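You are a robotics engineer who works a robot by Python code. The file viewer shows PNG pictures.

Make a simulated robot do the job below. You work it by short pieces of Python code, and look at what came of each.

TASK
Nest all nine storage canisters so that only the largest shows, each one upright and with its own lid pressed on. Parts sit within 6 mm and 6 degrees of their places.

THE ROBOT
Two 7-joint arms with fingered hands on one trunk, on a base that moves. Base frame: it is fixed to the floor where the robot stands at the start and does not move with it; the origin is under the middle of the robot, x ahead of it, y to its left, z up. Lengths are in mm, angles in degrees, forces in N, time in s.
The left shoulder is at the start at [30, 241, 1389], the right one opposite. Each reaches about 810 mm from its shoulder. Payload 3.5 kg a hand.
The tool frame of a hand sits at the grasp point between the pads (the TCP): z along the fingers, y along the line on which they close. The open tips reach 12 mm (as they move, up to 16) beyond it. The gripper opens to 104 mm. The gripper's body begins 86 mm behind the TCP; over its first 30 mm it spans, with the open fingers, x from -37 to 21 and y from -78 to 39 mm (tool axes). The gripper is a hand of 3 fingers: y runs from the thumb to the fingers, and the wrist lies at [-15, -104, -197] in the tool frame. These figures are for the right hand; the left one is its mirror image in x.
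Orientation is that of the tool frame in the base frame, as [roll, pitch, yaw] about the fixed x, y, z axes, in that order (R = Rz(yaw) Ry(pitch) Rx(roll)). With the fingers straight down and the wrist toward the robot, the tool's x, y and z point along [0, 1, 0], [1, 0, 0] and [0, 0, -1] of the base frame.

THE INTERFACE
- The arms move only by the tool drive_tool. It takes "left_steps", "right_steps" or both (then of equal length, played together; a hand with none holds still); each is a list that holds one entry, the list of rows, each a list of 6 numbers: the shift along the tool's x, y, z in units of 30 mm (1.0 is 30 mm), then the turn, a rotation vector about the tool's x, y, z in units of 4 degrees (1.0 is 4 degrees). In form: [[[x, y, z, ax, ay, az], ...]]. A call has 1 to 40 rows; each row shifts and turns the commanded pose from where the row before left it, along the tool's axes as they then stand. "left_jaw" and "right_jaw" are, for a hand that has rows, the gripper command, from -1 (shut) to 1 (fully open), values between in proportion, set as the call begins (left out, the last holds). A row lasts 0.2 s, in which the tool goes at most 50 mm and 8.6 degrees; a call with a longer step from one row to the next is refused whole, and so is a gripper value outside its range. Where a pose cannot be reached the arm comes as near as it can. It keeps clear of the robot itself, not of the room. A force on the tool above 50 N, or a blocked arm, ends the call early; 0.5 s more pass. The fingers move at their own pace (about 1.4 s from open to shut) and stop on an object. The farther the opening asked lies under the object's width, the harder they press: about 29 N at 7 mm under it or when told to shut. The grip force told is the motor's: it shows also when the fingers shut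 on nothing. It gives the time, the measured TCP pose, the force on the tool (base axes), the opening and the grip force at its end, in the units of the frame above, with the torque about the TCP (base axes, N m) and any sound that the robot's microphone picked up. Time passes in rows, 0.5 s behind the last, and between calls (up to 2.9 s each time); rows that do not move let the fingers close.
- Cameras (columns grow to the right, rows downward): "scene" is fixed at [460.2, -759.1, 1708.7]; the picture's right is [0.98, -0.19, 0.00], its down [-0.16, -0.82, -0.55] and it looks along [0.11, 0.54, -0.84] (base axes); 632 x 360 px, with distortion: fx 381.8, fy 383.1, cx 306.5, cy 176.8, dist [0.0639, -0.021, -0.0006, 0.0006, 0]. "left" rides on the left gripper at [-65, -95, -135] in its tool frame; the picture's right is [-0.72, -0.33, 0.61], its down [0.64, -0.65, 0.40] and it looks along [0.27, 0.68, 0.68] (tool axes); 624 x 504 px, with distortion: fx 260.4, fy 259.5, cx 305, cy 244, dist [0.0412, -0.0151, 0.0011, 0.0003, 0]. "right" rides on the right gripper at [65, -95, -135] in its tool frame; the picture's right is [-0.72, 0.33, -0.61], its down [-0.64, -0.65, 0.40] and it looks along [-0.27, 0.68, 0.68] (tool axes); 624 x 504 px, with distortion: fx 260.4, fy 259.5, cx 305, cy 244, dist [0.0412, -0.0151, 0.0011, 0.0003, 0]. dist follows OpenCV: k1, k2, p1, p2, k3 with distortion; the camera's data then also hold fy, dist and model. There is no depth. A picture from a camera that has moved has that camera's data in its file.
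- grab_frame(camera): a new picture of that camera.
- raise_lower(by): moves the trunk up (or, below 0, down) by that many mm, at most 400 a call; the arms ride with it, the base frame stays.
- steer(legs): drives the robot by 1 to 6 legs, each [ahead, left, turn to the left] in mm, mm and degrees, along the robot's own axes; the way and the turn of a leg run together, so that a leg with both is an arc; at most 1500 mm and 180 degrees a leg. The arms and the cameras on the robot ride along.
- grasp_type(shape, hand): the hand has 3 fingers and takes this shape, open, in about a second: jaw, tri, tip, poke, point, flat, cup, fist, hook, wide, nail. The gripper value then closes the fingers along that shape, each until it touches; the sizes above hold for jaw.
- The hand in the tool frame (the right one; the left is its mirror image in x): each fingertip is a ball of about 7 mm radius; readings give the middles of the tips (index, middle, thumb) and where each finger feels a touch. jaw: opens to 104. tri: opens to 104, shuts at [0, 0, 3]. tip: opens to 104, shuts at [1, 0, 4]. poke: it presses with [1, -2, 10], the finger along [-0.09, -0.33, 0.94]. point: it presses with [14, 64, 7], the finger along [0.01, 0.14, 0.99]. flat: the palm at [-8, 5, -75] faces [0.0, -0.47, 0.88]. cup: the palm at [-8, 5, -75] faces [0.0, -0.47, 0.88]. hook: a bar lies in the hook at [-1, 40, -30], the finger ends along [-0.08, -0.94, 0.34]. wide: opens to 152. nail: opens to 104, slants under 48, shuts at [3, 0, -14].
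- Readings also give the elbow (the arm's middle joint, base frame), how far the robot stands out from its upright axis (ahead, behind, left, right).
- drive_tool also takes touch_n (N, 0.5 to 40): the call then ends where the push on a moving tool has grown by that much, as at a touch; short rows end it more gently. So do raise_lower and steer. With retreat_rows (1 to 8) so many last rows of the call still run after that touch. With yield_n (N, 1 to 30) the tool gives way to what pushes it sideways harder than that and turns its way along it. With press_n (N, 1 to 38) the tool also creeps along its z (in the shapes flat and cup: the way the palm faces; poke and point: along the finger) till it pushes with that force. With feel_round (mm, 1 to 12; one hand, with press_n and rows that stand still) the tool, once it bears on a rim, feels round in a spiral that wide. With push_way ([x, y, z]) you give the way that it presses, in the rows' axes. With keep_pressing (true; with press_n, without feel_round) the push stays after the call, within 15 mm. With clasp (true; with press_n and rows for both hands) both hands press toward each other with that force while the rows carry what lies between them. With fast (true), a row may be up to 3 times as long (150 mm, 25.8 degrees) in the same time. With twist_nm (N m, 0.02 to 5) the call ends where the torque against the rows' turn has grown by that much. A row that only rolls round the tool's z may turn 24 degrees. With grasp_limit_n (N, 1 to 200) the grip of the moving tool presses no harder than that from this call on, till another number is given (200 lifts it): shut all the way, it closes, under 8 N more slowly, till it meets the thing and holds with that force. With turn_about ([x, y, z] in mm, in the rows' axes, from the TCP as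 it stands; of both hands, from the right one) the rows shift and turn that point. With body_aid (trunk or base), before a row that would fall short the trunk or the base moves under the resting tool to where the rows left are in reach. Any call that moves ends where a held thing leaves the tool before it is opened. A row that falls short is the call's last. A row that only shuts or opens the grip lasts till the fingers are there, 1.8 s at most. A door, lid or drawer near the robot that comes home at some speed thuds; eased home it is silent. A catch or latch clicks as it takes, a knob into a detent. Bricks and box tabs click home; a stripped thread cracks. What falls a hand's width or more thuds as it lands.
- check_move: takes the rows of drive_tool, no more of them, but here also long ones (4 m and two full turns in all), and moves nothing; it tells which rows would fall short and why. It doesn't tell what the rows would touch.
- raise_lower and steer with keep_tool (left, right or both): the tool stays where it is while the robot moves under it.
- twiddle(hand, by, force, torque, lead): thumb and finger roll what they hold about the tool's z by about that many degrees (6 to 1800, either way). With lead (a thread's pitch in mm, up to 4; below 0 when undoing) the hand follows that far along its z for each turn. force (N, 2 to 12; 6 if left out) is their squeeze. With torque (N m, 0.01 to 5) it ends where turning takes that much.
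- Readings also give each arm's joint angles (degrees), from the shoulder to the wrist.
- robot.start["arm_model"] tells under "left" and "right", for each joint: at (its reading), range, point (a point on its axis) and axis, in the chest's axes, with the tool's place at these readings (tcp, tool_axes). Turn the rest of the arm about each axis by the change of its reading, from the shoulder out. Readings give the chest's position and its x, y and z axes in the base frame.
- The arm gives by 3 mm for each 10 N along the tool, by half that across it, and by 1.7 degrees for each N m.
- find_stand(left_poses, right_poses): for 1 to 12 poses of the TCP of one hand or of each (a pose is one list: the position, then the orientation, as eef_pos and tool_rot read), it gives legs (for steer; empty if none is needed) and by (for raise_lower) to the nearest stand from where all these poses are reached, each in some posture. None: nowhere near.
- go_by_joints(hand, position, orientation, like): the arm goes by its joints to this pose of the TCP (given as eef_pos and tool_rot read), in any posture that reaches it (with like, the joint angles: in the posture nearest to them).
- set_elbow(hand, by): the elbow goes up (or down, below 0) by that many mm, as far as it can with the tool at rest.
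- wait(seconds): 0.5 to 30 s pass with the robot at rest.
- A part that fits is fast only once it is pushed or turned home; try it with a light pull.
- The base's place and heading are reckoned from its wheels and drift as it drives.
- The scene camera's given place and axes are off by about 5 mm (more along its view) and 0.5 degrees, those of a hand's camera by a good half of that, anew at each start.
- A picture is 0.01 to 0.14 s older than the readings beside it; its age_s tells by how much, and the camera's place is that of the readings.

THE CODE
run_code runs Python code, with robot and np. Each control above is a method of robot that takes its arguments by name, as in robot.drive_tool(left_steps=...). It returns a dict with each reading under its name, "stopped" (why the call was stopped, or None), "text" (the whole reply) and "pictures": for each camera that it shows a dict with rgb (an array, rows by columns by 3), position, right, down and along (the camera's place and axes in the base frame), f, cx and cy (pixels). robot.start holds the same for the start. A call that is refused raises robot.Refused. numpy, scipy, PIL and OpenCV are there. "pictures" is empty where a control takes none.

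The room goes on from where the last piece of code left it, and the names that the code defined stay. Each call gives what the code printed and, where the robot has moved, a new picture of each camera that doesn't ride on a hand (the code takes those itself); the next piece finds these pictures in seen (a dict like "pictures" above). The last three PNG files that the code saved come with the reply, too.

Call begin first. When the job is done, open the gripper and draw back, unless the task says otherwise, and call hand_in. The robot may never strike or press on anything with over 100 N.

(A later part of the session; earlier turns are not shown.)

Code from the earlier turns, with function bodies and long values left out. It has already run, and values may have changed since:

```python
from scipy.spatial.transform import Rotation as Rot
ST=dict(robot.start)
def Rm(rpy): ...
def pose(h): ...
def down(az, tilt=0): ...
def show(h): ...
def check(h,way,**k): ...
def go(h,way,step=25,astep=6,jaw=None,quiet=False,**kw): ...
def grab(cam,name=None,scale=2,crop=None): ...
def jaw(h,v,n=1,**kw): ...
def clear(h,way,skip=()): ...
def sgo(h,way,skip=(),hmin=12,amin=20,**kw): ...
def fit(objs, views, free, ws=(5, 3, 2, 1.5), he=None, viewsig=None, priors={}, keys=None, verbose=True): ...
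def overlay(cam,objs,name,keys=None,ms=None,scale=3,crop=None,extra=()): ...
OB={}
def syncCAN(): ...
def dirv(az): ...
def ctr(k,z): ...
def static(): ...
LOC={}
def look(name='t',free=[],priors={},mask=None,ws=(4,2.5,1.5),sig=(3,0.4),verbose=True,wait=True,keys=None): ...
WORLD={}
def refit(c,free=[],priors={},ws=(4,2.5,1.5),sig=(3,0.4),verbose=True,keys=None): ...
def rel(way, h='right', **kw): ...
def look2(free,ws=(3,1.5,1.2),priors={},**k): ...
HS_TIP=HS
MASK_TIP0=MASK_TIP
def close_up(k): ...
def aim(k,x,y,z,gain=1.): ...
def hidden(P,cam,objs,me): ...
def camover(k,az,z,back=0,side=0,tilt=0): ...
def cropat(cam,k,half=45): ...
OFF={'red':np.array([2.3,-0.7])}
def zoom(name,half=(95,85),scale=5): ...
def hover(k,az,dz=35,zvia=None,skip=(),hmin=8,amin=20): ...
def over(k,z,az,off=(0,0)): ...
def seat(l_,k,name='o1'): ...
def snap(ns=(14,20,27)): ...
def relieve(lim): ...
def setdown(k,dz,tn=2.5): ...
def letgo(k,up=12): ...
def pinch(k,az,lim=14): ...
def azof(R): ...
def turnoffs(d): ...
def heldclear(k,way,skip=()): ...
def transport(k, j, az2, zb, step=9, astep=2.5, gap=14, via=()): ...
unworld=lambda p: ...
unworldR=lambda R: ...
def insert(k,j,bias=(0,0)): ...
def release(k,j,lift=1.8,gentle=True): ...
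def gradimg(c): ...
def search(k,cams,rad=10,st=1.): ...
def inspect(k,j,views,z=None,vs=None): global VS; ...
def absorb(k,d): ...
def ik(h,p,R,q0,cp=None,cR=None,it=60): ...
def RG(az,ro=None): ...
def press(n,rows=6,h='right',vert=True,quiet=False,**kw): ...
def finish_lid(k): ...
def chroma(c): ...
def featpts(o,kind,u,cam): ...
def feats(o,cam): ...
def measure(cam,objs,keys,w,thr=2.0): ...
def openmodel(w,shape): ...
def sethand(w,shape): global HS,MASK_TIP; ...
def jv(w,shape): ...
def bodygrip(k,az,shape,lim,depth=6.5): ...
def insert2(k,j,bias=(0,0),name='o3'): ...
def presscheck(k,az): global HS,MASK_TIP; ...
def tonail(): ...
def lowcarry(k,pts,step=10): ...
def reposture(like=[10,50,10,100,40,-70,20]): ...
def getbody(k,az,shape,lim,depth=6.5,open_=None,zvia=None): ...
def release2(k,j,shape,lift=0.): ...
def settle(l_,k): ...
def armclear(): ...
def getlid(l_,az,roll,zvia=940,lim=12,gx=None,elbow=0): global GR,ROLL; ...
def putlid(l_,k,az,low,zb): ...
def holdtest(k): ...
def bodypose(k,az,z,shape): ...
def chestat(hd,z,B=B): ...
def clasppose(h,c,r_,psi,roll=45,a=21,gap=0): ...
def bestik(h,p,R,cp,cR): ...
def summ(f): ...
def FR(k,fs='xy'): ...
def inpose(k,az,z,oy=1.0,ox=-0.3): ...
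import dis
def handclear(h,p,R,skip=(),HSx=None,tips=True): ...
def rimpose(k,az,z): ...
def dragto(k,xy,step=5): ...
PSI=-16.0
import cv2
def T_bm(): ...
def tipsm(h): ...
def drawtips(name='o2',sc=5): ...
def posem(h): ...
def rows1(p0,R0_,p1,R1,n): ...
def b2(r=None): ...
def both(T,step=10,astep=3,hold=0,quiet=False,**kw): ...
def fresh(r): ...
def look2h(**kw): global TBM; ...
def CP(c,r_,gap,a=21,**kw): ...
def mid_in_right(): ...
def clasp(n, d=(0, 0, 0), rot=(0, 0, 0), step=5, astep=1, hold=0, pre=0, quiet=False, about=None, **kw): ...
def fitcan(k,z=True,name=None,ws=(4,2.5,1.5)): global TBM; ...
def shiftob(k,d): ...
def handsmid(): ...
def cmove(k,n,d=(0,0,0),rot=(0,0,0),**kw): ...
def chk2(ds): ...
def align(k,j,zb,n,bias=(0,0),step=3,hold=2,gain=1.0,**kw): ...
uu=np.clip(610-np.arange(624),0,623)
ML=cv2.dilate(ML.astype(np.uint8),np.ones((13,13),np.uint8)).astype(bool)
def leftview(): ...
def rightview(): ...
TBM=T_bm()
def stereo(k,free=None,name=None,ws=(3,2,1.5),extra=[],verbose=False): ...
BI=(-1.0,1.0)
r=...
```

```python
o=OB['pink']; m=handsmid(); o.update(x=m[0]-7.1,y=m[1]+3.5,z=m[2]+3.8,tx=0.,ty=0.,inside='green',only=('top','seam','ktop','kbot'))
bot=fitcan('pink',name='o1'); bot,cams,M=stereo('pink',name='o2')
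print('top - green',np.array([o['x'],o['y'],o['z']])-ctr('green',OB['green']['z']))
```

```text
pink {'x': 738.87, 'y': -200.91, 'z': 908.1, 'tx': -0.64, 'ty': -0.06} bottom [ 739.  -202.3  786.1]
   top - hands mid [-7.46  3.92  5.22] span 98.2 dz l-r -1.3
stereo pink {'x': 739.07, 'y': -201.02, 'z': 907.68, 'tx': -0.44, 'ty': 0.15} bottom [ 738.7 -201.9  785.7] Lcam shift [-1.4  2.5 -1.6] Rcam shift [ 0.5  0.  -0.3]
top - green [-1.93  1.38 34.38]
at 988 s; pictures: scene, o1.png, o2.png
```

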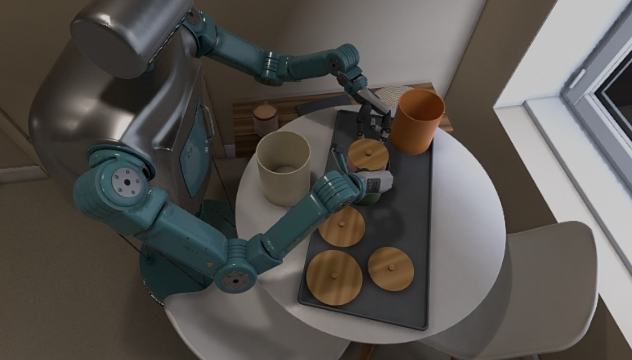

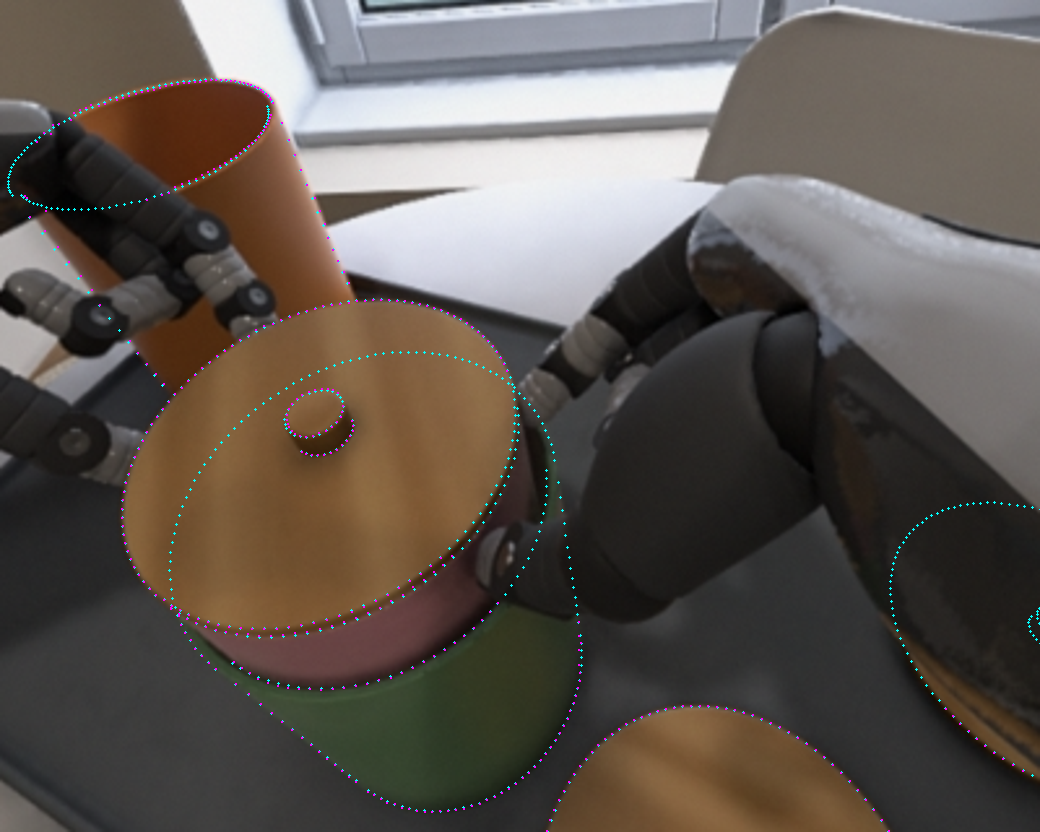

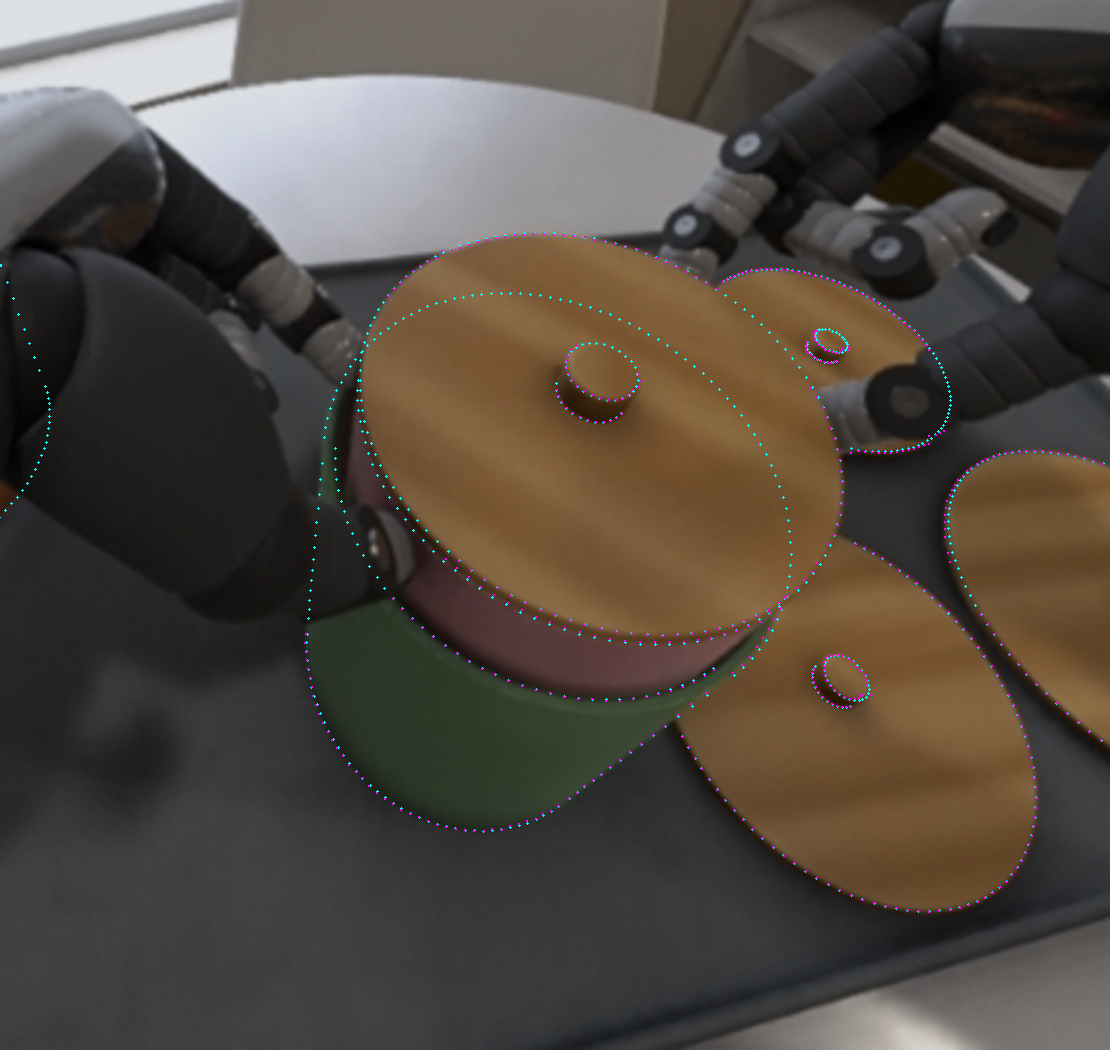

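```python
r=cmove('pink',11,d=(0,0,-5),step=1,hold=5)
bot=fitcan('pink'); print(ST['right_fingertips'],ST['left_fingertips'])
print('top - green',np.array([o['x'],o['y'],o['z']])-ctr('green',OB['green']['z']))
r=align('pink','green',-122+15,11,bias=BI,step=1.0,hold=0,touch_n=2.0,gain=0.5)
bot=fitcan('pink',name='o1'); bot,cams,M=stereo('pink',name='o2'); b2()
print('top - green',np.array([o['x'],o['y'],o['z']])-ctr('green',OB['green']['z']))
```

```text
right p [ 732.2 -252.6  898.2] rot [-174.   -45.9   69.4] F [-2.92, -10.73, -2.02] T [-0.14, 0.01, 0.05] open 28.0 touch [[1.7, 24.2, 11.1], None, [-7.1, -24.8, 11.0]]
  left p [ 761.8 -154.9  896.9] rot [-173.9   43.1   78.3] F [3.17, 10.75, -2.48] T [0.11, -0.04, -0.1] open 28.8 touch [[-3.0, 22.6, 10.1], None, [7.0, -24.5, 9.0]]
  stopped: None []
pink {'x': 738.07, 'y': -200.71, 'z': 902.93, 'tx': -0.68, 'ty': 0.2} bottom [ 737.6 -202.2  780.9]
   top - hands mid [-6.22  3.11  5.64] span 101.9 dz l-r -1.1
[[-0.8, 23.2, 4.2], [-7.8, -2.8, -55.7], [-9.4, -22.2, 1.5]] [[0.7, 23.3, 3.6], [7.6, -4.1, -53.5], [10.0, -23.2, 1.7]]
top - green [-2.93  1.69 29.63]
  right p [ 727.2 -255.6  890.3] rot [-174.4  -45.8   69.7] F [0.9, 0.4, 1.1] T [-0.05, 0.0, -0.01] open 25.3 touch None
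  left p [ 761.  -152.8  890.1] rot [-174.5   42.9   78. ] F [0.0, -0.7, -0.2] T [0.02, 0.0, 0.01] open 25.8 touch None
  stopped: stopped in row 9 (right hand): the force on the tool changed by as much as was asked; the commanded pose now lies on the row's line, as far along as the tool got ["stopped in row 9 (right hand): the force on the tool changed by as much as was asked; the commanded pose now lies on the row's line, as far along as the tool got"]
pink {'x': 738.75, 'y': -196.47, 'z': 896.01, 'tx': -5.44, 'ty': -4.65} bottom [ 748.6 -208.   775. ]
   top - hands mid [-5.97  8.88  5.59] span 103.2 dz l-r 1.1
stereo pink {'x': 738.65, 'y': -196.08, 'z': 895.41, 'tx': -4.39, 'ty': -6.73} bottom [ 752.9 -205.4  774.6] Lcam shift [-2.   3.  -3.9] Rcam shift [ 0.  -0.1 -0.1]
  right p [ 729.7 -254.7  889.8] rot [-174.4  -46.2   69.8] F [-0.01, -0.26, 0.43] T [0.02, 0.02, 0.0] open 27.9 touch None
  left p [ 759.7 -156.   891. ] rot [-174.2   42.6   78.3] F [0.46, -0.43, 0.07] T [0.02, 0.0, 0.03] open 24.5 touch None
top - green [-2.35  6.32 22.11]
at 994 s; pictures: scene, o1.png, o2.png
```

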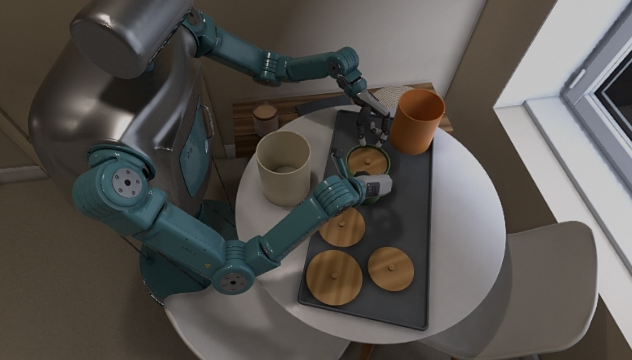

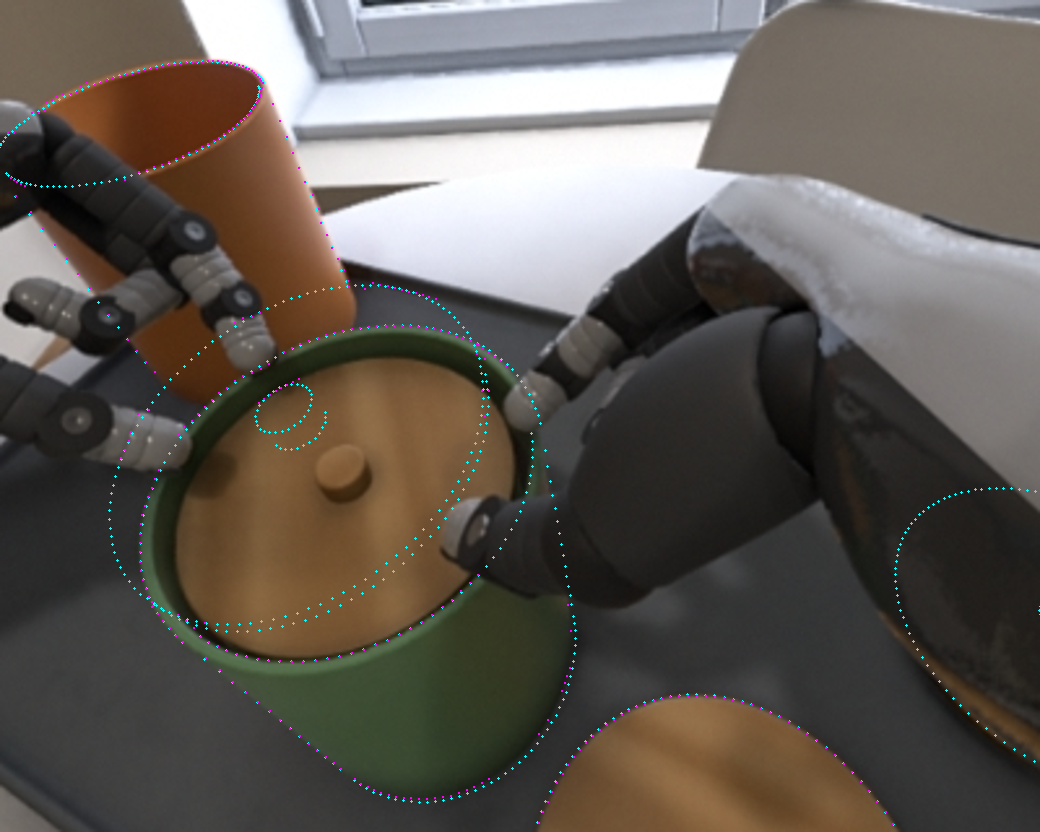

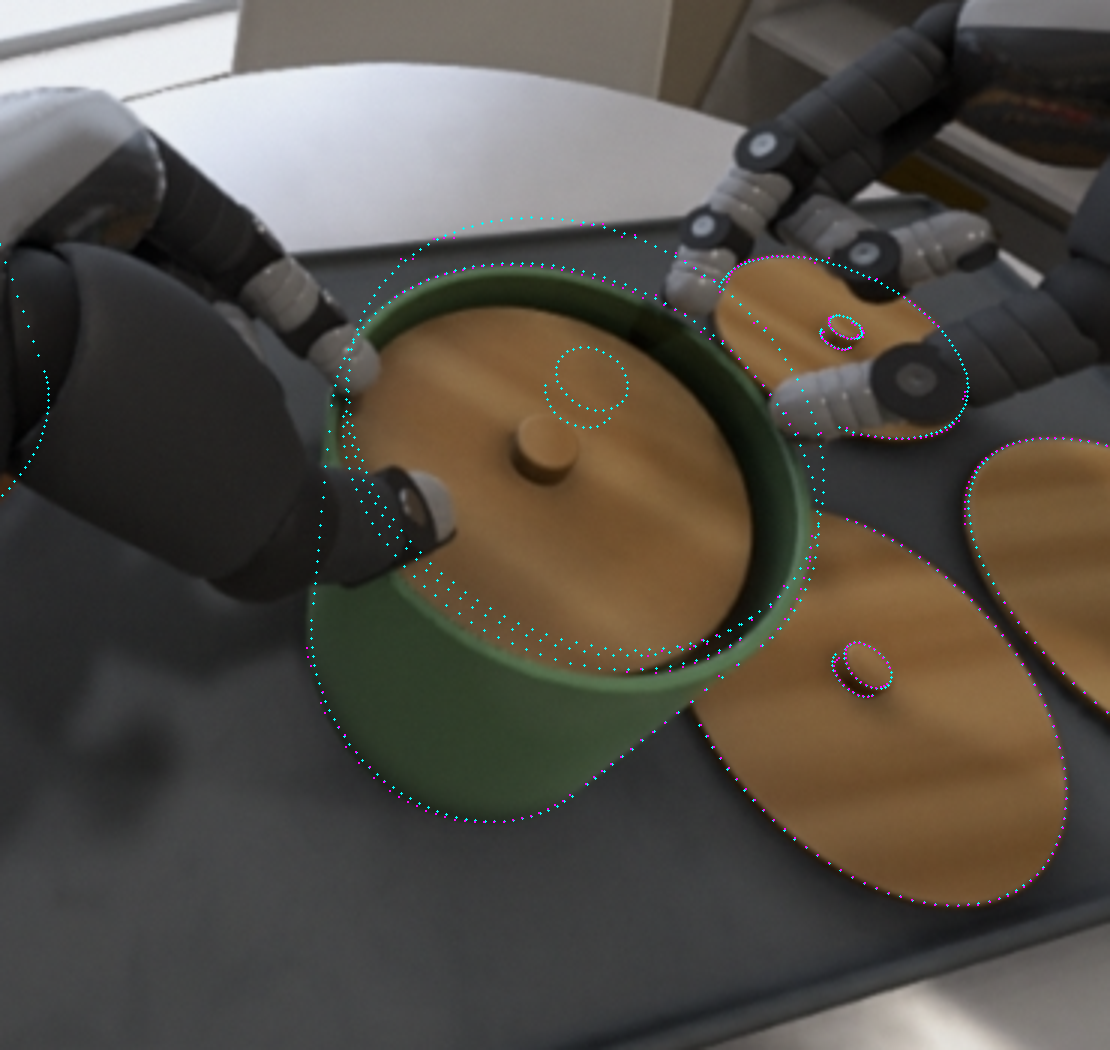

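```python
o=OB['pink']; g=OB['green']; o.update(x=g['x']-1,y=g['y']+1,z=g['z']-11.4,tx=0.,ty=0.,only=('top','ktop','kbot'))
v=dirv(PSI+90)
T={h:(posem(h)[0]+s_*25*v+[0,0,45],posem(h)[1]) for h,s_ in (('right',-1),('left',1))}
r=both(T,step=8,quiet=True)
look2h()
bot,cams,M=stereo('pink',free=FR('pink',('x','y','z')),extra=FR('green'),name='o2',ws=(5,3,2,1.5))
print('top - green',np.array([o['x'],o['y'],o['z']])-ctr('green',g['z']),g)
bot,cams,M=stereo('pink',extra=FR('green'),name='o2',ws=(2,1.5))
print('top - green',np.array([o['x'],o['y'],o['z']])-ctr('green',g['z']))
print(OFF)
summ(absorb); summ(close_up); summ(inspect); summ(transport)
```

```text
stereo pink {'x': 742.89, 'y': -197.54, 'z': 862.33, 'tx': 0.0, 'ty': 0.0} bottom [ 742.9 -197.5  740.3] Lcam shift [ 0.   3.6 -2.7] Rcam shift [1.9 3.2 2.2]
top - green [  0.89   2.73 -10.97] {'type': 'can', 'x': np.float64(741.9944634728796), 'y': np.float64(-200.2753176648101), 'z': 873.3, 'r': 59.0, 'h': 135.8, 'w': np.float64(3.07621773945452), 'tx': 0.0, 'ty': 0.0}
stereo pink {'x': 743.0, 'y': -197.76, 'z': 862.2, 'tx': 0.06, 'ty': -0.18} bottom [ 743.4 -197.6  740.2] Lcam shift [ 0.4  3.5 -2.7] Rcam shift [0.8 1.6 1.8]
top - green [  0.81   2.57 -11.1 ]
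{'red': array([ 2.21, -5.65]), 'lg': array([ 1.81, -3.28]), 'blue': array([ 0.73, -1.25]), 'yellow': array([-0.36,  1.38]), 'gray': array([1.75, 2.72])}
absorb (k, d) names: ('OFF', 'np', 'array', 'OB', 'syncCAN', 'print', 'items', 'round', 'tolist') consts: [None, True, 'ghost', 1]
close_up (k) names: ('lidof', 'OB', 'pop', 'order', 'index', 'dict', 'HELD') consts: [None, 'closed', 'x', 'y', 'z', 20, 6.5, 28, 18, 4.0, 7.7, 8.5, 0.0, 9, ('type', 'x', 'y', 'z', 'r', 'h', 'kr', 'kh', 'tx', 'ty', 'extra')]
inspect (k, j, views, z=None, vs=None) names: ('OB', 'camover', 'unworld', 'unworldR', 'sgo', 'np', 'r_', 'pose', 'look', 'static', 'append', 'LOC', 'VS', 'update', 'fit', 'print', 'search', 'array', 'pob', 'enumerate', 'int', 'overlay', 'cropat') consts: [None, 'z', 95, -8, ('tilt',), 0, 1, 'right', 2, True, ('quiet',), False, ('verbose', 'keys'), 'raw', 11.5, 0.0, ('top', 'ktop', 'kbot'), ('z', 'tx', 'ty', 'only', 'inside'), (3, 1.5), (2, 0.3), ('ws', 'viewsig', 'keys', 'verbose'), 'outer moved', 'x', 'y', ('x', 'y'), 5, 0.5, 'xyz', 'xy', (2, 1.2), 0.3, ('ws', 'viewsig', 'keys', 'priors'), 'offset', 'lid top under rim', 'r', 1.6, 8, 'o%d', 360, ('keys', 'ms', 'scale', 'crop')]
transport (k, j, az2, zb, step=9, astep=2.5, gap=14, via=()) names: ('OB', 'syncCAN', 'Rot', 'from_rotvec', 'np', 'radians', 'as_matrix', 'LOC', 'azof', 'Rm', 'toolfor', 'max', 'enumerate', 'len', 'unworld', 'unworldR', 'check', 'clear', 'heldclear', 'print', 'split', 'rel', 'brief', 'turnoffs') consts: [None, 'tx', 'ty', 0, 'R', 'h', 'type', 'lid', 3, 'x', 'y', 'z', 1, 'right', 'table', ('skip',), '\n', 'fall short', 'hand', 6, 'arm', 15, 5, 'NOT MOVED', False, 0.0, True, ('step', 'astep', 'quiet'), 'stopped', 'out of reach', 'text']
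at 996 s; pictures: scene, o2.png
```

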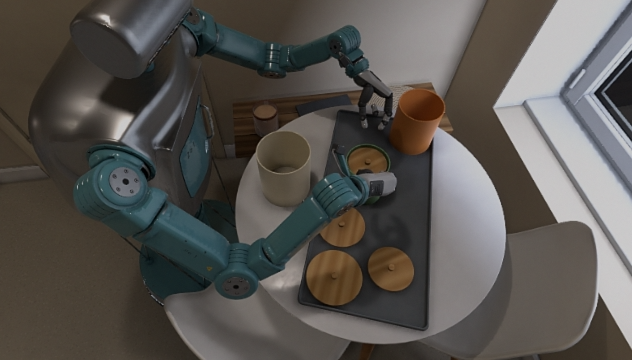

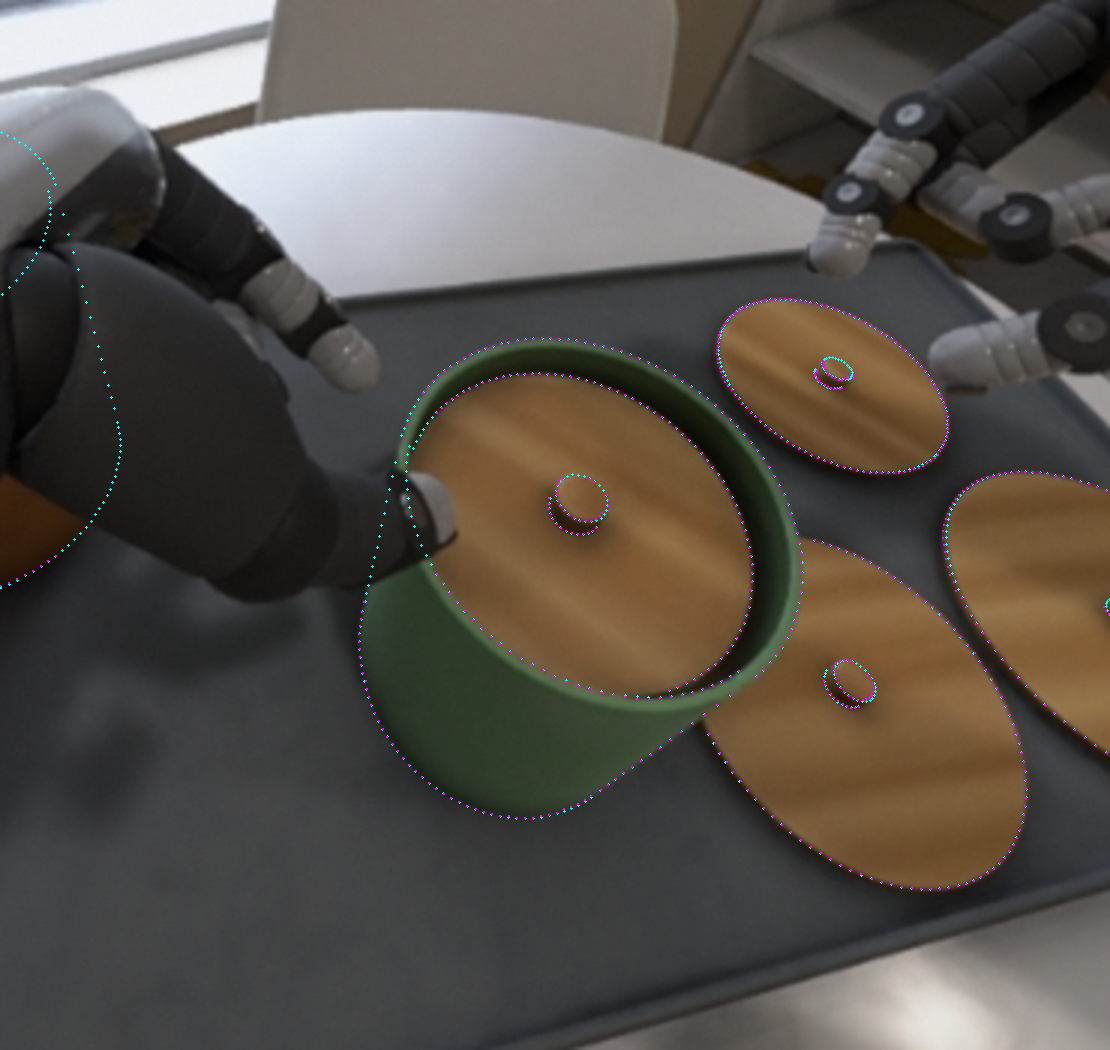

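```python
OB['pink'].pop('held',None); OB['pink'].update(tx=0.,ty=0.)
syncCAN()
p,R=pose('left')
r=sgo('left',[(p+[0,10,40],R),(np.array([690,70,1030.]),down(-16,10))],quiet=True); show('left')
p,R=pose('right')
r=sgo('right',[(p+[0,0,25],R),(np.array([742,-215,945.]),down(0))],quiet=True); show('right')
HS=HS_TIP; MASK_TIP=MASK_TIP0
jaw('right',-0.9,grasp_limit_n=8)
look(free=FR('pink',('x','y','z'))+FR('green'),verbose=True); 
o=OB['pink']; g=OB['green']; print(o['x']-g['x'],o['y']-g['y'],o['z']-g['z'],g['x'],g['y'])
zoom('o1',half=(200,180),scale=2.5)
dis.dis(presscheck)
```

```text
[-0.9, 0.0, 0.8] T [0.01, -0.02, 0.03] open 27.9 grip 0.0 elbow [463.0, -406.5, 1016.1] q [82.2, 4.9, -53.9, 86.1, 35.4, -94.6, 42.5] chest [231.2, -90.7, 1108.9] stop None
n 766 med|r| 0.114 inl 0.97
tool in model [ 741.4  -211.41  945.51] [-179.98   -0.04   90.29] minus reading [0.   2.49 0.31] [ 0.14 -0.08  0.49]
1.1556931695462254 2.6446375424694963 -11.362388506844354 741.6947649691183 -200.23079110969698
  2           RESUME                   0

  4           LOAD_GLOBAL              1 (upd + NULL)
              LOAD_GLOBAL              2 (robot)
              LOAD_ATTR                5 (grasp_type + NULL|self)
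              LOAD_CONST               1 ('tip')
              LOAD_CONST               2 ('right')
              LOAD_CONST               3 (('shape', 'hand'))
              CALL_KW                  2
              CALL                     1
              POP_TOP
              LOAD_GLOBAL              7 (jaw + NULL)
              LOAD_CONST               2 ('right')
              LOAD_CONST               4 (-0.9)
              LOAD_CONST               5 (8)
              LOAD_CONST               6 (('grasp_limit_n',))
              CALL_KW                  3
              POP_TOP
              LOAD_GLOBAL              8 (HS_TIP)
              STORE_GLOBAL             5 (HS)
              LOAD_GLOBAL             12 (MASK_TIP0)
              STORE_GLOBAL             7 (MASK_TIP)

  5           LOAD_GLOBAL             16 (OB)
              LOAD_FAST                0 (k)
              BINARY_SUBSCR
              LOAD_CONST               7 ('z')
              BINARY_SUBSCR
              LOAD_CONST               8 (8.5)
              BINARY_OP                0 (+)
              LOAD_CONST               9 (11.5)
              BINARY_OP                0 (+)
              STORE_FAST               2 (z)

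  6           LOAD_GLOBAL             19 (sgo + NULL)
              LOAD_CONST               2 ('right')
              LOAD_GLOBAL             21 (ctr + NULL)
              LOAD_FAST_LOAD_FAST      2 (k, z)
              LOAD_CONST              10 (25)
              BINARY_OP                0 (+)
              CALL                     2
              LOAD_GLOBAL             23 (down + NULL)
              LOAD_FAST                1 (az)
              CALL                     1
              BUILD_TUPLE              2
              BUILD_LIST               1
              LOAD_FAST                0 (k)
              LOAD_GLOBAL             16 (OB)
              LOAD_FAST                0 (k)
              BINARY_SUBSCR
              LOAD_ATTR               25 (get + NULL|self)
              LOAD_CONST              11 ('inside')
              CALL                     1
              BUILD_TUPLE              2
              LOAD_CONST              12 (True)
              LOAD_CONST              13 (('skip', 'quiet'))
              CALL_KW                  4
              STORE_FAST               3 (r)

  7           LOAD_FAST                3 (r)
              POP_JUMP_IF_NOT_NONE     1 (to L1)
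              RETURN_CONST             0 (None)

  8   L1:     LOAD_GLOBAL             27 (look + NULL)
              LOAD_CONST              14 (False)
              LOAD_CONST              15 (('verbose',))
              CALL_KW                  1
              POP_TOP
              LOAD_GLOBAL             29 (rel + NULL)
              LOAD_GLOBAL             21 (ctr + NULL)
              LOAD_FAST_LOAD_FAST      2 (k, z)
              LOAD_CONST              16 (5)
              BINARY_OP                0 (+)
              CALL                     2
              LOAD_GLOBAL             23 (down + NULL)
              LOAD_FAST                1 (az)
              CALL                     1
              BUILD_TUPLE              2
              BUILD_LIST               1
              LOAD_CONST              16 (5)
              LOAD_CONST              12 (True)
              LOAD_CONST              17 (('step', 'quiet'))
              CALL_KW                  3
              POP_TOP

  9           LOAD_GLOBAL             29 (rel + NULL)
              LOAD_GLOBAL             21 (ctr + NULL)
              LOAD_FAST_LOAD_FAST      2 (k, z)
              LOAD_CONST              16 (5)
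              BINARY_OP               10 (-)
              CALL                     2
              LOAD_CONST               0 (None)
              BUILD_TUPLE              2
              BUILD_LIST               1
              LOAD_CONST              18 (1)
              LOAD_CONST              19 (2.5)
              LOAD_CONST              12 (True)
              LOAD_CONST              20 (('step', 'touch_n', 'quiet'))
              CALL_KW                  4
              STORE_FAST               3 (r)
              LOAD_GLOBAL             31 (print + NULL)
              LOAD_FAST                3 (r)
              LOAD_CONST              21 ('stopped')
              BINARY_SUBSCR
              TO_BOOL
              POP_JUMP_IF_FALSE        2 (to L2)
              LOAD_CONST              22 ('touch')
              JUMP_FORWARD             1 (to L3)
      L2:     LOAD_CONST              23 ('NO TOUCH')
      L3:     LOAD_CONST              24 ('knob top under rim')
              LOAD_GLOBAL             16 (OB)
              LOAD_FAST                0 (k)
              BINARY_SUBSCR
              LOAD_ATTR               25 (get + NULL|self)
              LOAD_CONST              11 ('inside')
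              CALL                     1
              TO_BOOL
              POP_JUMP_IF_FALSE       38 (to L4)
              LOAD_GLOBAL             16 (OB)
              LOAD_GLOBAL             16 (OB)
              LOAD_FAST                0 (k)
              BINARY_SUBSCR
              LOAD_CONST              11 ('inside')
              BINARY_SUBSCR
              BINARY_SUBSCR
              LOAD_CONST               7 ('z')
              BINARY_SUBSCR
              LOAD_GLOBAL             32 (LOC)
              LOAD_CONST              25 ('p')
              BINARY_SUBSCR
              LOAD_CONST              26 (2)
              BINARY_SUBSCR
              LOAD_CONST              27 (11.8)
              BINARY_OP               10 (-)
              BINARY_OP               10 (-)
              JUMP_FORWARD             1 (to L5)
      L4:     LOAD_CONST              28 ('')
      L5:     CALL                     3
              POP_TOP

 10           LOAD_GLOBAL             35 (press + NULL)
              LOAD_CONST              29 (16)
              LOAD_CONST              30 (9)
              LOAD_CONST              31 (('rows',))
              CALL_KW                  2
              STORE_FAST               3 (r)
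              LOAD_GLOBAL             31 (print + NULL)
              LOAD_CONST              32 ('snap')
              LOAD_FAST                3 (r)
              LOAD_CONST              33 ('text')
              BINARY_SUBSCR
              CONTAINS_OP              0
              POP_JUMP_IF_FALSE        2 (to L6)
              LOAD_CONST              34 ('NEW SNAP')
              JUMP_FORWARD             1 (to L7)
      L6:     LOAD_CONST              35 ('no new snap')
      L7:     CALL                     1
              POP_TOP

 11           LOAD_GLOBAL             29 (rel + NULL)
              LOAD_GLOBAL             32 (LOC)
              LOAD_CONST              25 ('p')
              BINARY_SUBSCR
              BUILD_LIST               0
              LOAD_CONST              36 ((0, 0, 45))
              LIST_EXTEND              1
              BINARY_OP                0 (+)
              LOAD_CONST               0 (None)
              BUILD_TUPLE              2
              BUILD_LIST               1
              LOAD_CONST              37 (6)
              LOAD_CONST              12 (True)
              LOAD_CONST              17 (('step', 'quiet'))
              CALL_KW                  3
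              POP_TOP
              RETURN_CONST             0 (None)
at 1003 s; pictures: scene, o1.png
```

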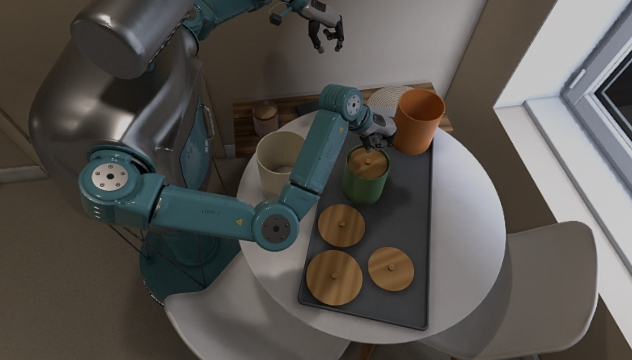

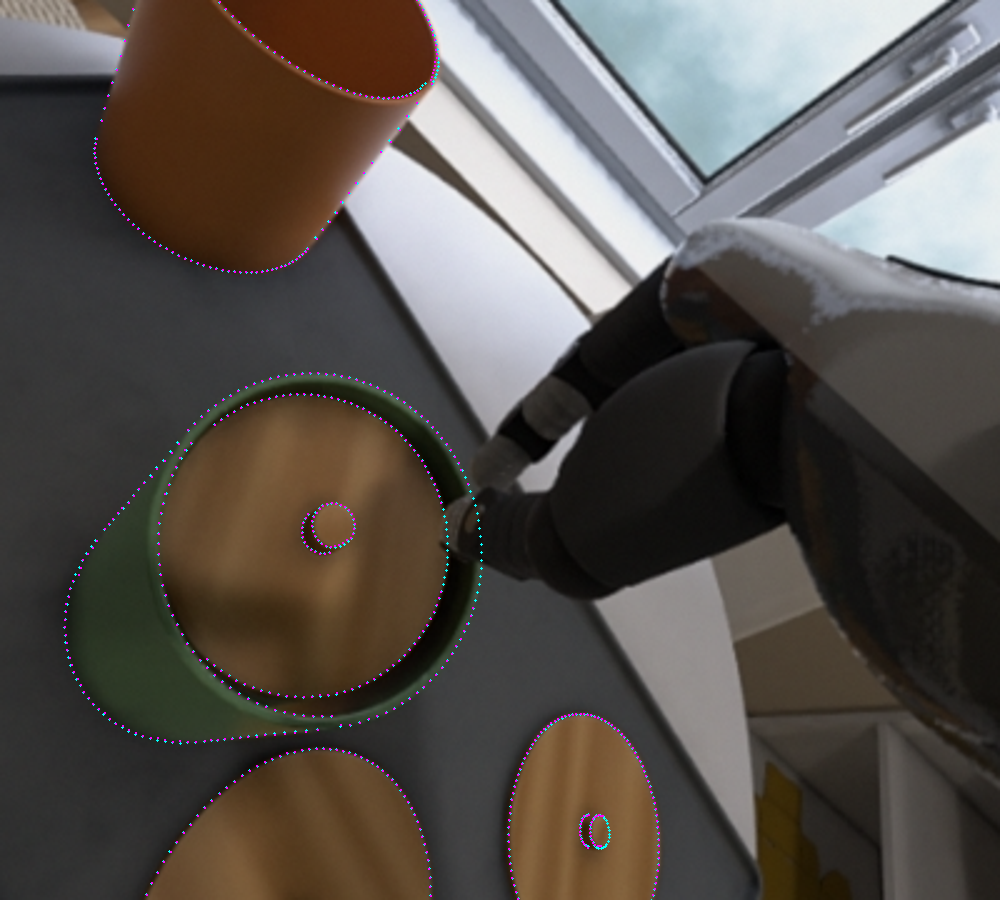

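```python
def setconst(f,old,new):
    f.__code__=f.__code__.replace(co_consts=tuple(new if (type(c_) is type(old) and c_==old) else c_ for c_ in f.__code__.co_consts))
setconst(presscheck,16,22)
presscheck('pink',0)
look(free=FR('pink',('x','y','z'))+FR('green'),verbose=False); 
print(o['x']-g['x'],o['y']-g['y'],o['z']-g['z'],g['x'],g['y'])
show('right')
dis.dis(absorb)
```

```text
touch knob top under rim 4.7623885068443315
t 1013.3 pos [743.7, -201.0, 878.6] F [-4.8, -0.3, 21.8] T [-0.02, 0.13, 0.02] open 8.1 grip 8.2 tips [[0.9, 8.3, 3.0], [-7.7, -2.2, -58.6], [-0.6, -9.1, 1.3]] stop None
   > right_mean force: [-3.25, -0.75, 17.66]
   > right_touch: [[0.8, 6.2, 6.6], -, [-2.5, -6.8, 7.2]]
   > right joints allow a turn about the tool's z of: [70.0, -90.0]
no new snap
2.6499990490626715 -0.8674820036504229 -11.886448673267978 740.9498412257017 -197.2796768776482
right t 1015.4 pos [742.7, -201.8, 890.6] rot [179.7, 0.0, 89.5] F [0.1, 0.6, -0.1] T [0.02, 0.03, -0.02] open 5.2 grip 0.1 elbow [454.4, -403.2, 981.9] q [76.7, 4.3, -57.7, 85.2, 30.6, -89.1, 45.1] chest [231.5, -90.5, 1108.7] stop None
   2           RESUME                   0

   3           LOAD_GLOBAL              0 (OFF)
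               GET_ITER
       L1:     FOR_ITER                22 (to L2)
               STORE_FAST               2 (a)
               LOAD_GLOBAL              0 (OFF)
               LOAD_FAST                2 (a)
               BINARY_SUBSCR
               LOAD_FAST                1 (d)
               BINARY_OP                0 (+)
               LOAD_GLOBAL              0 (OFF)
               LOAD_FAST                2 (a)
               STORE_SUBSCR
               JUMP_BACKWARD           24 (to L1)
       L2:     END_FOR
               POP_TOP

   4           LOAD_GLOBAL              2 (np)
               LOAD_ATTR                5 (array + NULL|self)
               LOAD_FAST                1 (d)
               CALL                     1
               LOAD_GLOBAL              0 (OFF)
               LOAD_FAST                0 (k)
               STORE_SUBSCR
               LOAD_CONST               1 (True)
               LOAD_GLOBAL              6 (OB)
               LOAD_FAST                0 (k)
               BINARY_SUBSCR
               LOAD_CONST               2 ('ghost')
               STORE_SUBSCR
               LOAD_GLOBAL              9 (syncCAN + NULL)
               CALL                     0
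               POP_TOP
               LOAD_GLOBAL             11 (print + NULL)
               LOAD_GLOBAL              0 (OFF)
               LOAD_ATTR               13 (items + NULL|self)
               CALL                     0
               GET_ITER
               LOAD_FAST_AND_CLEAR      2 (a)
               LOAD_FAST_AND_CLEAR      3 (b)
               SWAP                     3
       L3:     BUILD_MAP                0
               SWAP                     2
               GET_ITER
       L4:     FOR_ITER                36 (to L5)
               UNPACK_SEQUENCE          2
               STORE_FAST_STORE_FAST   35 (a, b)
               LOAD_FAST_LOAD_FAST     35 (a, b)
               LOAD_ATTR               15 (round + NULL|self)
               LOAD_CONST               3 (1)
               CALL                     1
               LOAD_ATTR               17 (tolist + NULL|self)
               CALL                     0
               MAP_ADD                  2
               JUMP_BACKWARD           38 (to L4)
       L5:     END_FOR
               POP_TOP
       L6:     SWAP                     3
               STORE_FAST               3 (b)
               STORE_FAST               2 (a)
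               CALL                     1
               POP_TOP
               RETURN_CONST             0 (None)

  --   L7:     SWAP                     2
               POP_TOP

   4           SWAP                     3
               STORE_FAST               3 (b)
               STORE_FAST               2 (a)
               RERAISE                  0
ExceptionTable:
  L3 to L6 -> L7 [5]
at 1015 s; pictures: scene
```

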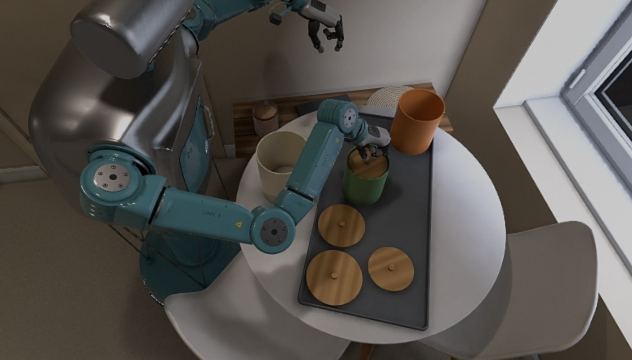

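```python
def survey(views,free,name='o1',ws=(5,3,2,1.5),**kw):
    V=[]
    for P,az in views:
        r=sgo('right',[(np.array(P,float),down(az))],quiet=True,hmin=6,**kw)
        c=look(free=free,verbose=False,ws=ws); V.append(dict(LOC['cam'],cam='scene'))
        print([ (ks[0],f,round(float(OB[ks[0]][f]),2)) for ks,f in free],(LOC['p']-pose('right')[0]).round(1))
    zoom(name,half=(200,180),scale=2.5); return V
p,R=pose('right'); go('right',[(p+[0,0,50],R)],step=10,quiet=True)
o.update(x=742.8,y=-197.6,z=861.9); g.update(x=741.7,y=-200.2)
V=survey([((742,-215,945),0),((790,-225,935),-20)],FR('pink',('x','y','z'))+FR('green'))
print(o['x']-g['x'],o['y']-g['y'],o['z']-g['z'])
```

```text
[('pink', 'x', 743.68), ('pink', 'y', -197.93), ('pink', 'z', 861.81), ('green', 'x', 742.03), ('green', 'y', -200.17)] [0.1 4.5 0.7]
[('pink', 'x', 743.2), ('pink', 'y', -197.91), ('pink', 'z', 862.3), ('green', 'x', 741.71), ('green', 'y', -196.98)] [-0.5  4.3  1.5]
1.4912595709378138 -0.931546009447942 -11.001093066982321
at 1020 s; pictures: scene, o1.png
```

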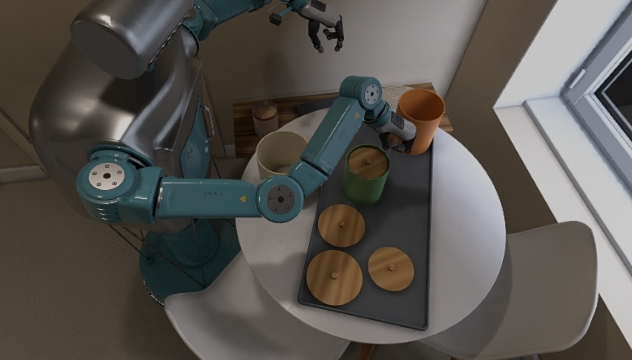

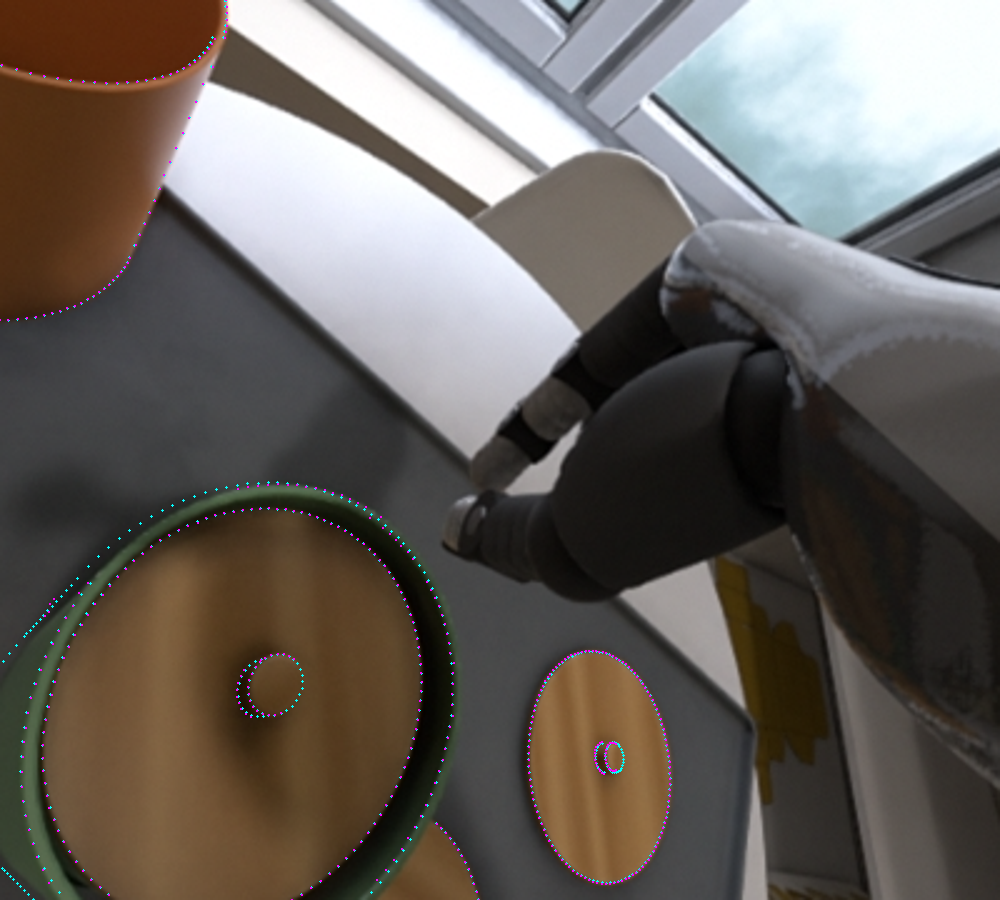

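```python
g.update(x=741.9,y=-200.2)
refit(LOC['raw'],free=FR('pink',('x','y','z')),ws=(2,1.5),verbose=True)
refit(LOC['raw'],free=FR('pink',('x','y','z'))+FR('green'),ws=(1.5,1.2),verbose=True)
print(g['x'],g['y'],o['x']-g['x'],o['y']-g['y'],o['z']-g['z'])
zoom('o2',half=(200,180),scale=2.5)
d=np.array([1.4,2.4]); absorb('pink',d)
tonail()
for az,roll in ((-16,0),(0,0),(-30,0)):
    ROLL=roll; w=[over('c',940,az,(1.2,-1)),over('c',745,az,(1.2,-1))]
    print(az,check('right',w).split('\n')[0],clear('right',w,skip=('table',)))
```

```text
n 428 med|r| 0.386 inl 0.71
tool in model [ 789.54 -223.78  935.91] [-179.34   -0.35   70.4 ] minus reading [-0.06  0.52  0.91] [0.68 0.25 0.5 ]
n 398 med|r| 0.142 inl 0.89
tool in model [ 789.1  -220.88  935.97] [-179.75   -0.07   70.29] minus reading [-0.5   3.42  0.97] [ 0.27 -0.05  0.39]
741.8458307833306 -197.17866880448938 0.34162313133924727 3.3458277830775387 -5.576436361131414
{'red': [3.6, -3.2], 'lg': [3.2, -0.9], 'blue': [2.1, 1.2], 'yellow': [1.0, 3.8], 'gray': [3.2, 5.1], 'pink': [1.4, 2.4]}
-16 every row is in reach ({'hand': (69, 'green'), 'arm': (89, 'chair')}, np.float64(0.0), array([ 62.6 ,  29.26, -53.3 ,  75.31,  31.14, -60.22,  40.02]))
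0 every row is in reach ({'hand': (69, 'green'), 'arm': (88, 'chair')}, np.float64(0.0), array([ 62.49,  30.16, -50.17,  71.35,  45.15, -54.2 ,  15.24]))
-30 every row is in reach ({'hand': (69, 'green'), 'arm': (97, 'chair')}, np.float64(0.0), array([ 63.8 ,  26.88, -56.05,  75.63,  22.69, -68.09,  57.57]))
at 1023 s; pictures: scene, o2.png
```

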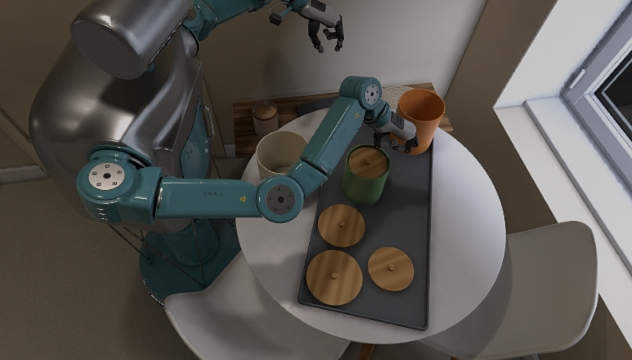

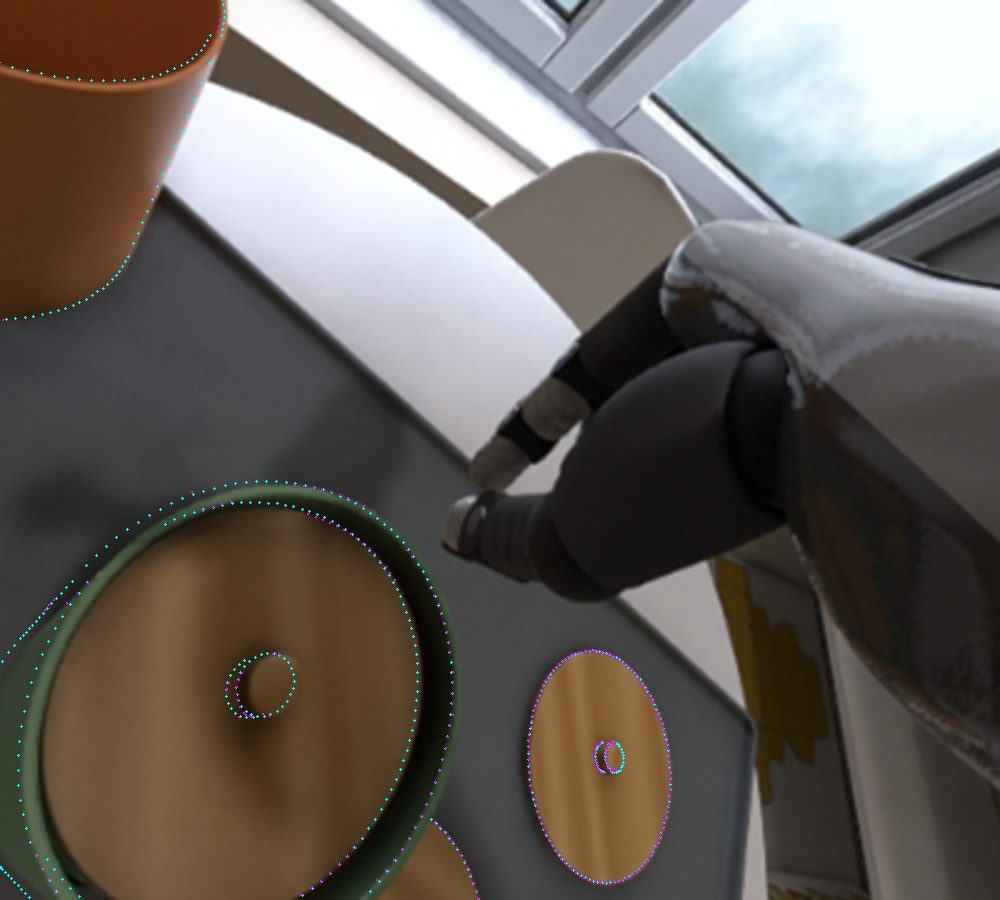

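```python
import io,contextlib
def short(f):
    s_=[]
    for i in dis.get_instructions(f):
        if i.opname in ('RESUME','PUSH_NULL','TO_BOOL','POP_TOP'): continue
        s_.append(i.opname.replace('LOAD_','').replace('BINARY_','').replace('FAST','').replace('GLOBAL','').replace('CONST','').lower()+' '+i.argrepr.replace(' + NULL|self','').replace(' + NULL',''))
    print(f.__name__,':',';'.join(x.strip() for x in s_))
short(look); short(unworld); short(unworldR); short(rel)
```

```text
look : wait;pop_jump_if_false to L1;upd;robot;attr wait;0.5;('seconds',);call_kw;call;grab;'right';call;store__ c, mask;pop_jump_if_not_none to L2;MASK_TIP;jump_forward to L3;mask;c;'mask';store_subscr;c;PICS;name;store_subscr;'T';WORLD;contains_op;pop_jump_if_false to L6;WORLD;'T';subscr;unpack_sequence;store__store_ Rw, tw;_ Rw, c;'position';subscr;op @;tw;op +;c;'position';store_subscr;('right', 'down', 'along');get_iter;for_iter to L5;store__ a, Rw;_ c, a;subscr;op @;_ c, a;store_subscr;jump_backward to L4;end_for;refit;_ c, free;_ priors, ws;_ sig, verbose;keys;call;return_value
<lambda> : np;attr array;p;call;return_value
<lambda> : R;return_value
rel : 'T';WORLD;contains_op;pop_jump_if_false to L1;LOC;'R';subscr;pose;h;call;1;subscr;attr T;op @;jump_forward to L2;np;attr eye;3;call;store_ Rw;mkrows;LOC;'p';subscr;LOC;'R';subscr;_ way, kw;attr pop;'step';10;call;kw;attr pop;'astep';4;call;call;store__ rows, kw;attr pop;'jaw';None;call;store__ jw, kw;attr pop;'quiet';False;call;store__ quiet, kw;attr pop;'hold';0;call;store_ hold;rows;0.0;build_list;6;op *;build_list;hold;op *;op +=;store_ rows;pose;h;call;unpack_sequence;store__store_ p0, R0_;h;'_steps';op +;rows;build_list;build_map;store_ a;jw;pop_jump_if_none to L3;_ jw, a;h;'_jaw';op +;store_subscr;upd;robot;attr drive_tool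;();build_map;a;dict_merge;kw;dict_merge;call_function_ex;call;store_ r;r;'stopped';subscr;pop_jump_if_true to L4;'out of reach';r;'text';subscr;contains_op;pop_jump_if_true to L4;'touch_n';kw;contains_op;pop_jump_if_true to L4;'press_n';kw;contains_op;pop_jump_if_false to L5;pose;h;call;unpack_sequence;store__store_ p1, R1;LOC;'p';subscr;_ Rw, p1;p0;op -;op @;op +;LOC;'p';store_subscr;jump_forward to L9;np;attr array;way;-1;subscr;0;subscr;float;call;LOC;'p';store_subscr;way;get_iter;for_iter to L8;unpack_sequence;store__store_ _, R;R;pop_jump_if_not_none to L7;jump_backward to L6;R;LOC;'R';store_subscr;jump_backward to L6;end_for;quiet;pop_jump_if_true to L10;brief;_ r, h;call;r;return_value
at 1023 s; pictures: none, as the robot has not moved
```

```python
def setworld(yaw,dz=0.8,dxy=(0,0)):
    Rw=Rm([0,0,yaw]); b=np.r_[ST['robot x, y, heading'][:2],0.]
    WORLD['T']=(Rw,b-Rw@b+np.array([dxy[0],dxy[1],dz]))
def unworld(p):
    Rw,tw=WORLD.get('T',(np.eye(3),np.zeros(3))); return Rw.T@(np.array(p,float)-tw)
def unworldR(R):
    Rw,tw=WORLD.get('T',(np.eye(3),np.zeros(3))); return Rw.T@R
setworld(0.36)
OB['pink'].pop('ghost'); g.update(x=741.9,y=-200.2); o.update(x=743.3,y=-197.8,z=861.9)
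look(free=FR('pink',('x','y','z')),verbose=True)
refit(LOC['raw'],free=FR('pink',('x','y','z'))+FR('green'),ws=(1.5,1.2),verbose=True)
print(g['x'],g['y'],o['x']-g['x'],o['y']-g['y'],o['z']-g['z'])
zoom('o2',half=(200,180),scale=2.5)
```

```text
n 647 med|r| 0.104 inl 0.96
tool in model [ 789.24 -220.23  936.1 ] [-179.74   -0.03   70.33] minus reading [0.44 4.47 1.1 ] [ 0.2  -0.12  0.24]
n 634 med|r| 0.104 inl 0.98
tool in model [ 789.42 -219.95  936.02] [-179.74    0.03   70.31] minus reading [0.62 4.75 1.02] [ 0.15 -0.09  0.21]
742.0672784531187 -199.91977246894203 1.4429974863013513 2.202780267698955 -11.159528808045707
at 1024 s; pictures: scene, o2.png
```

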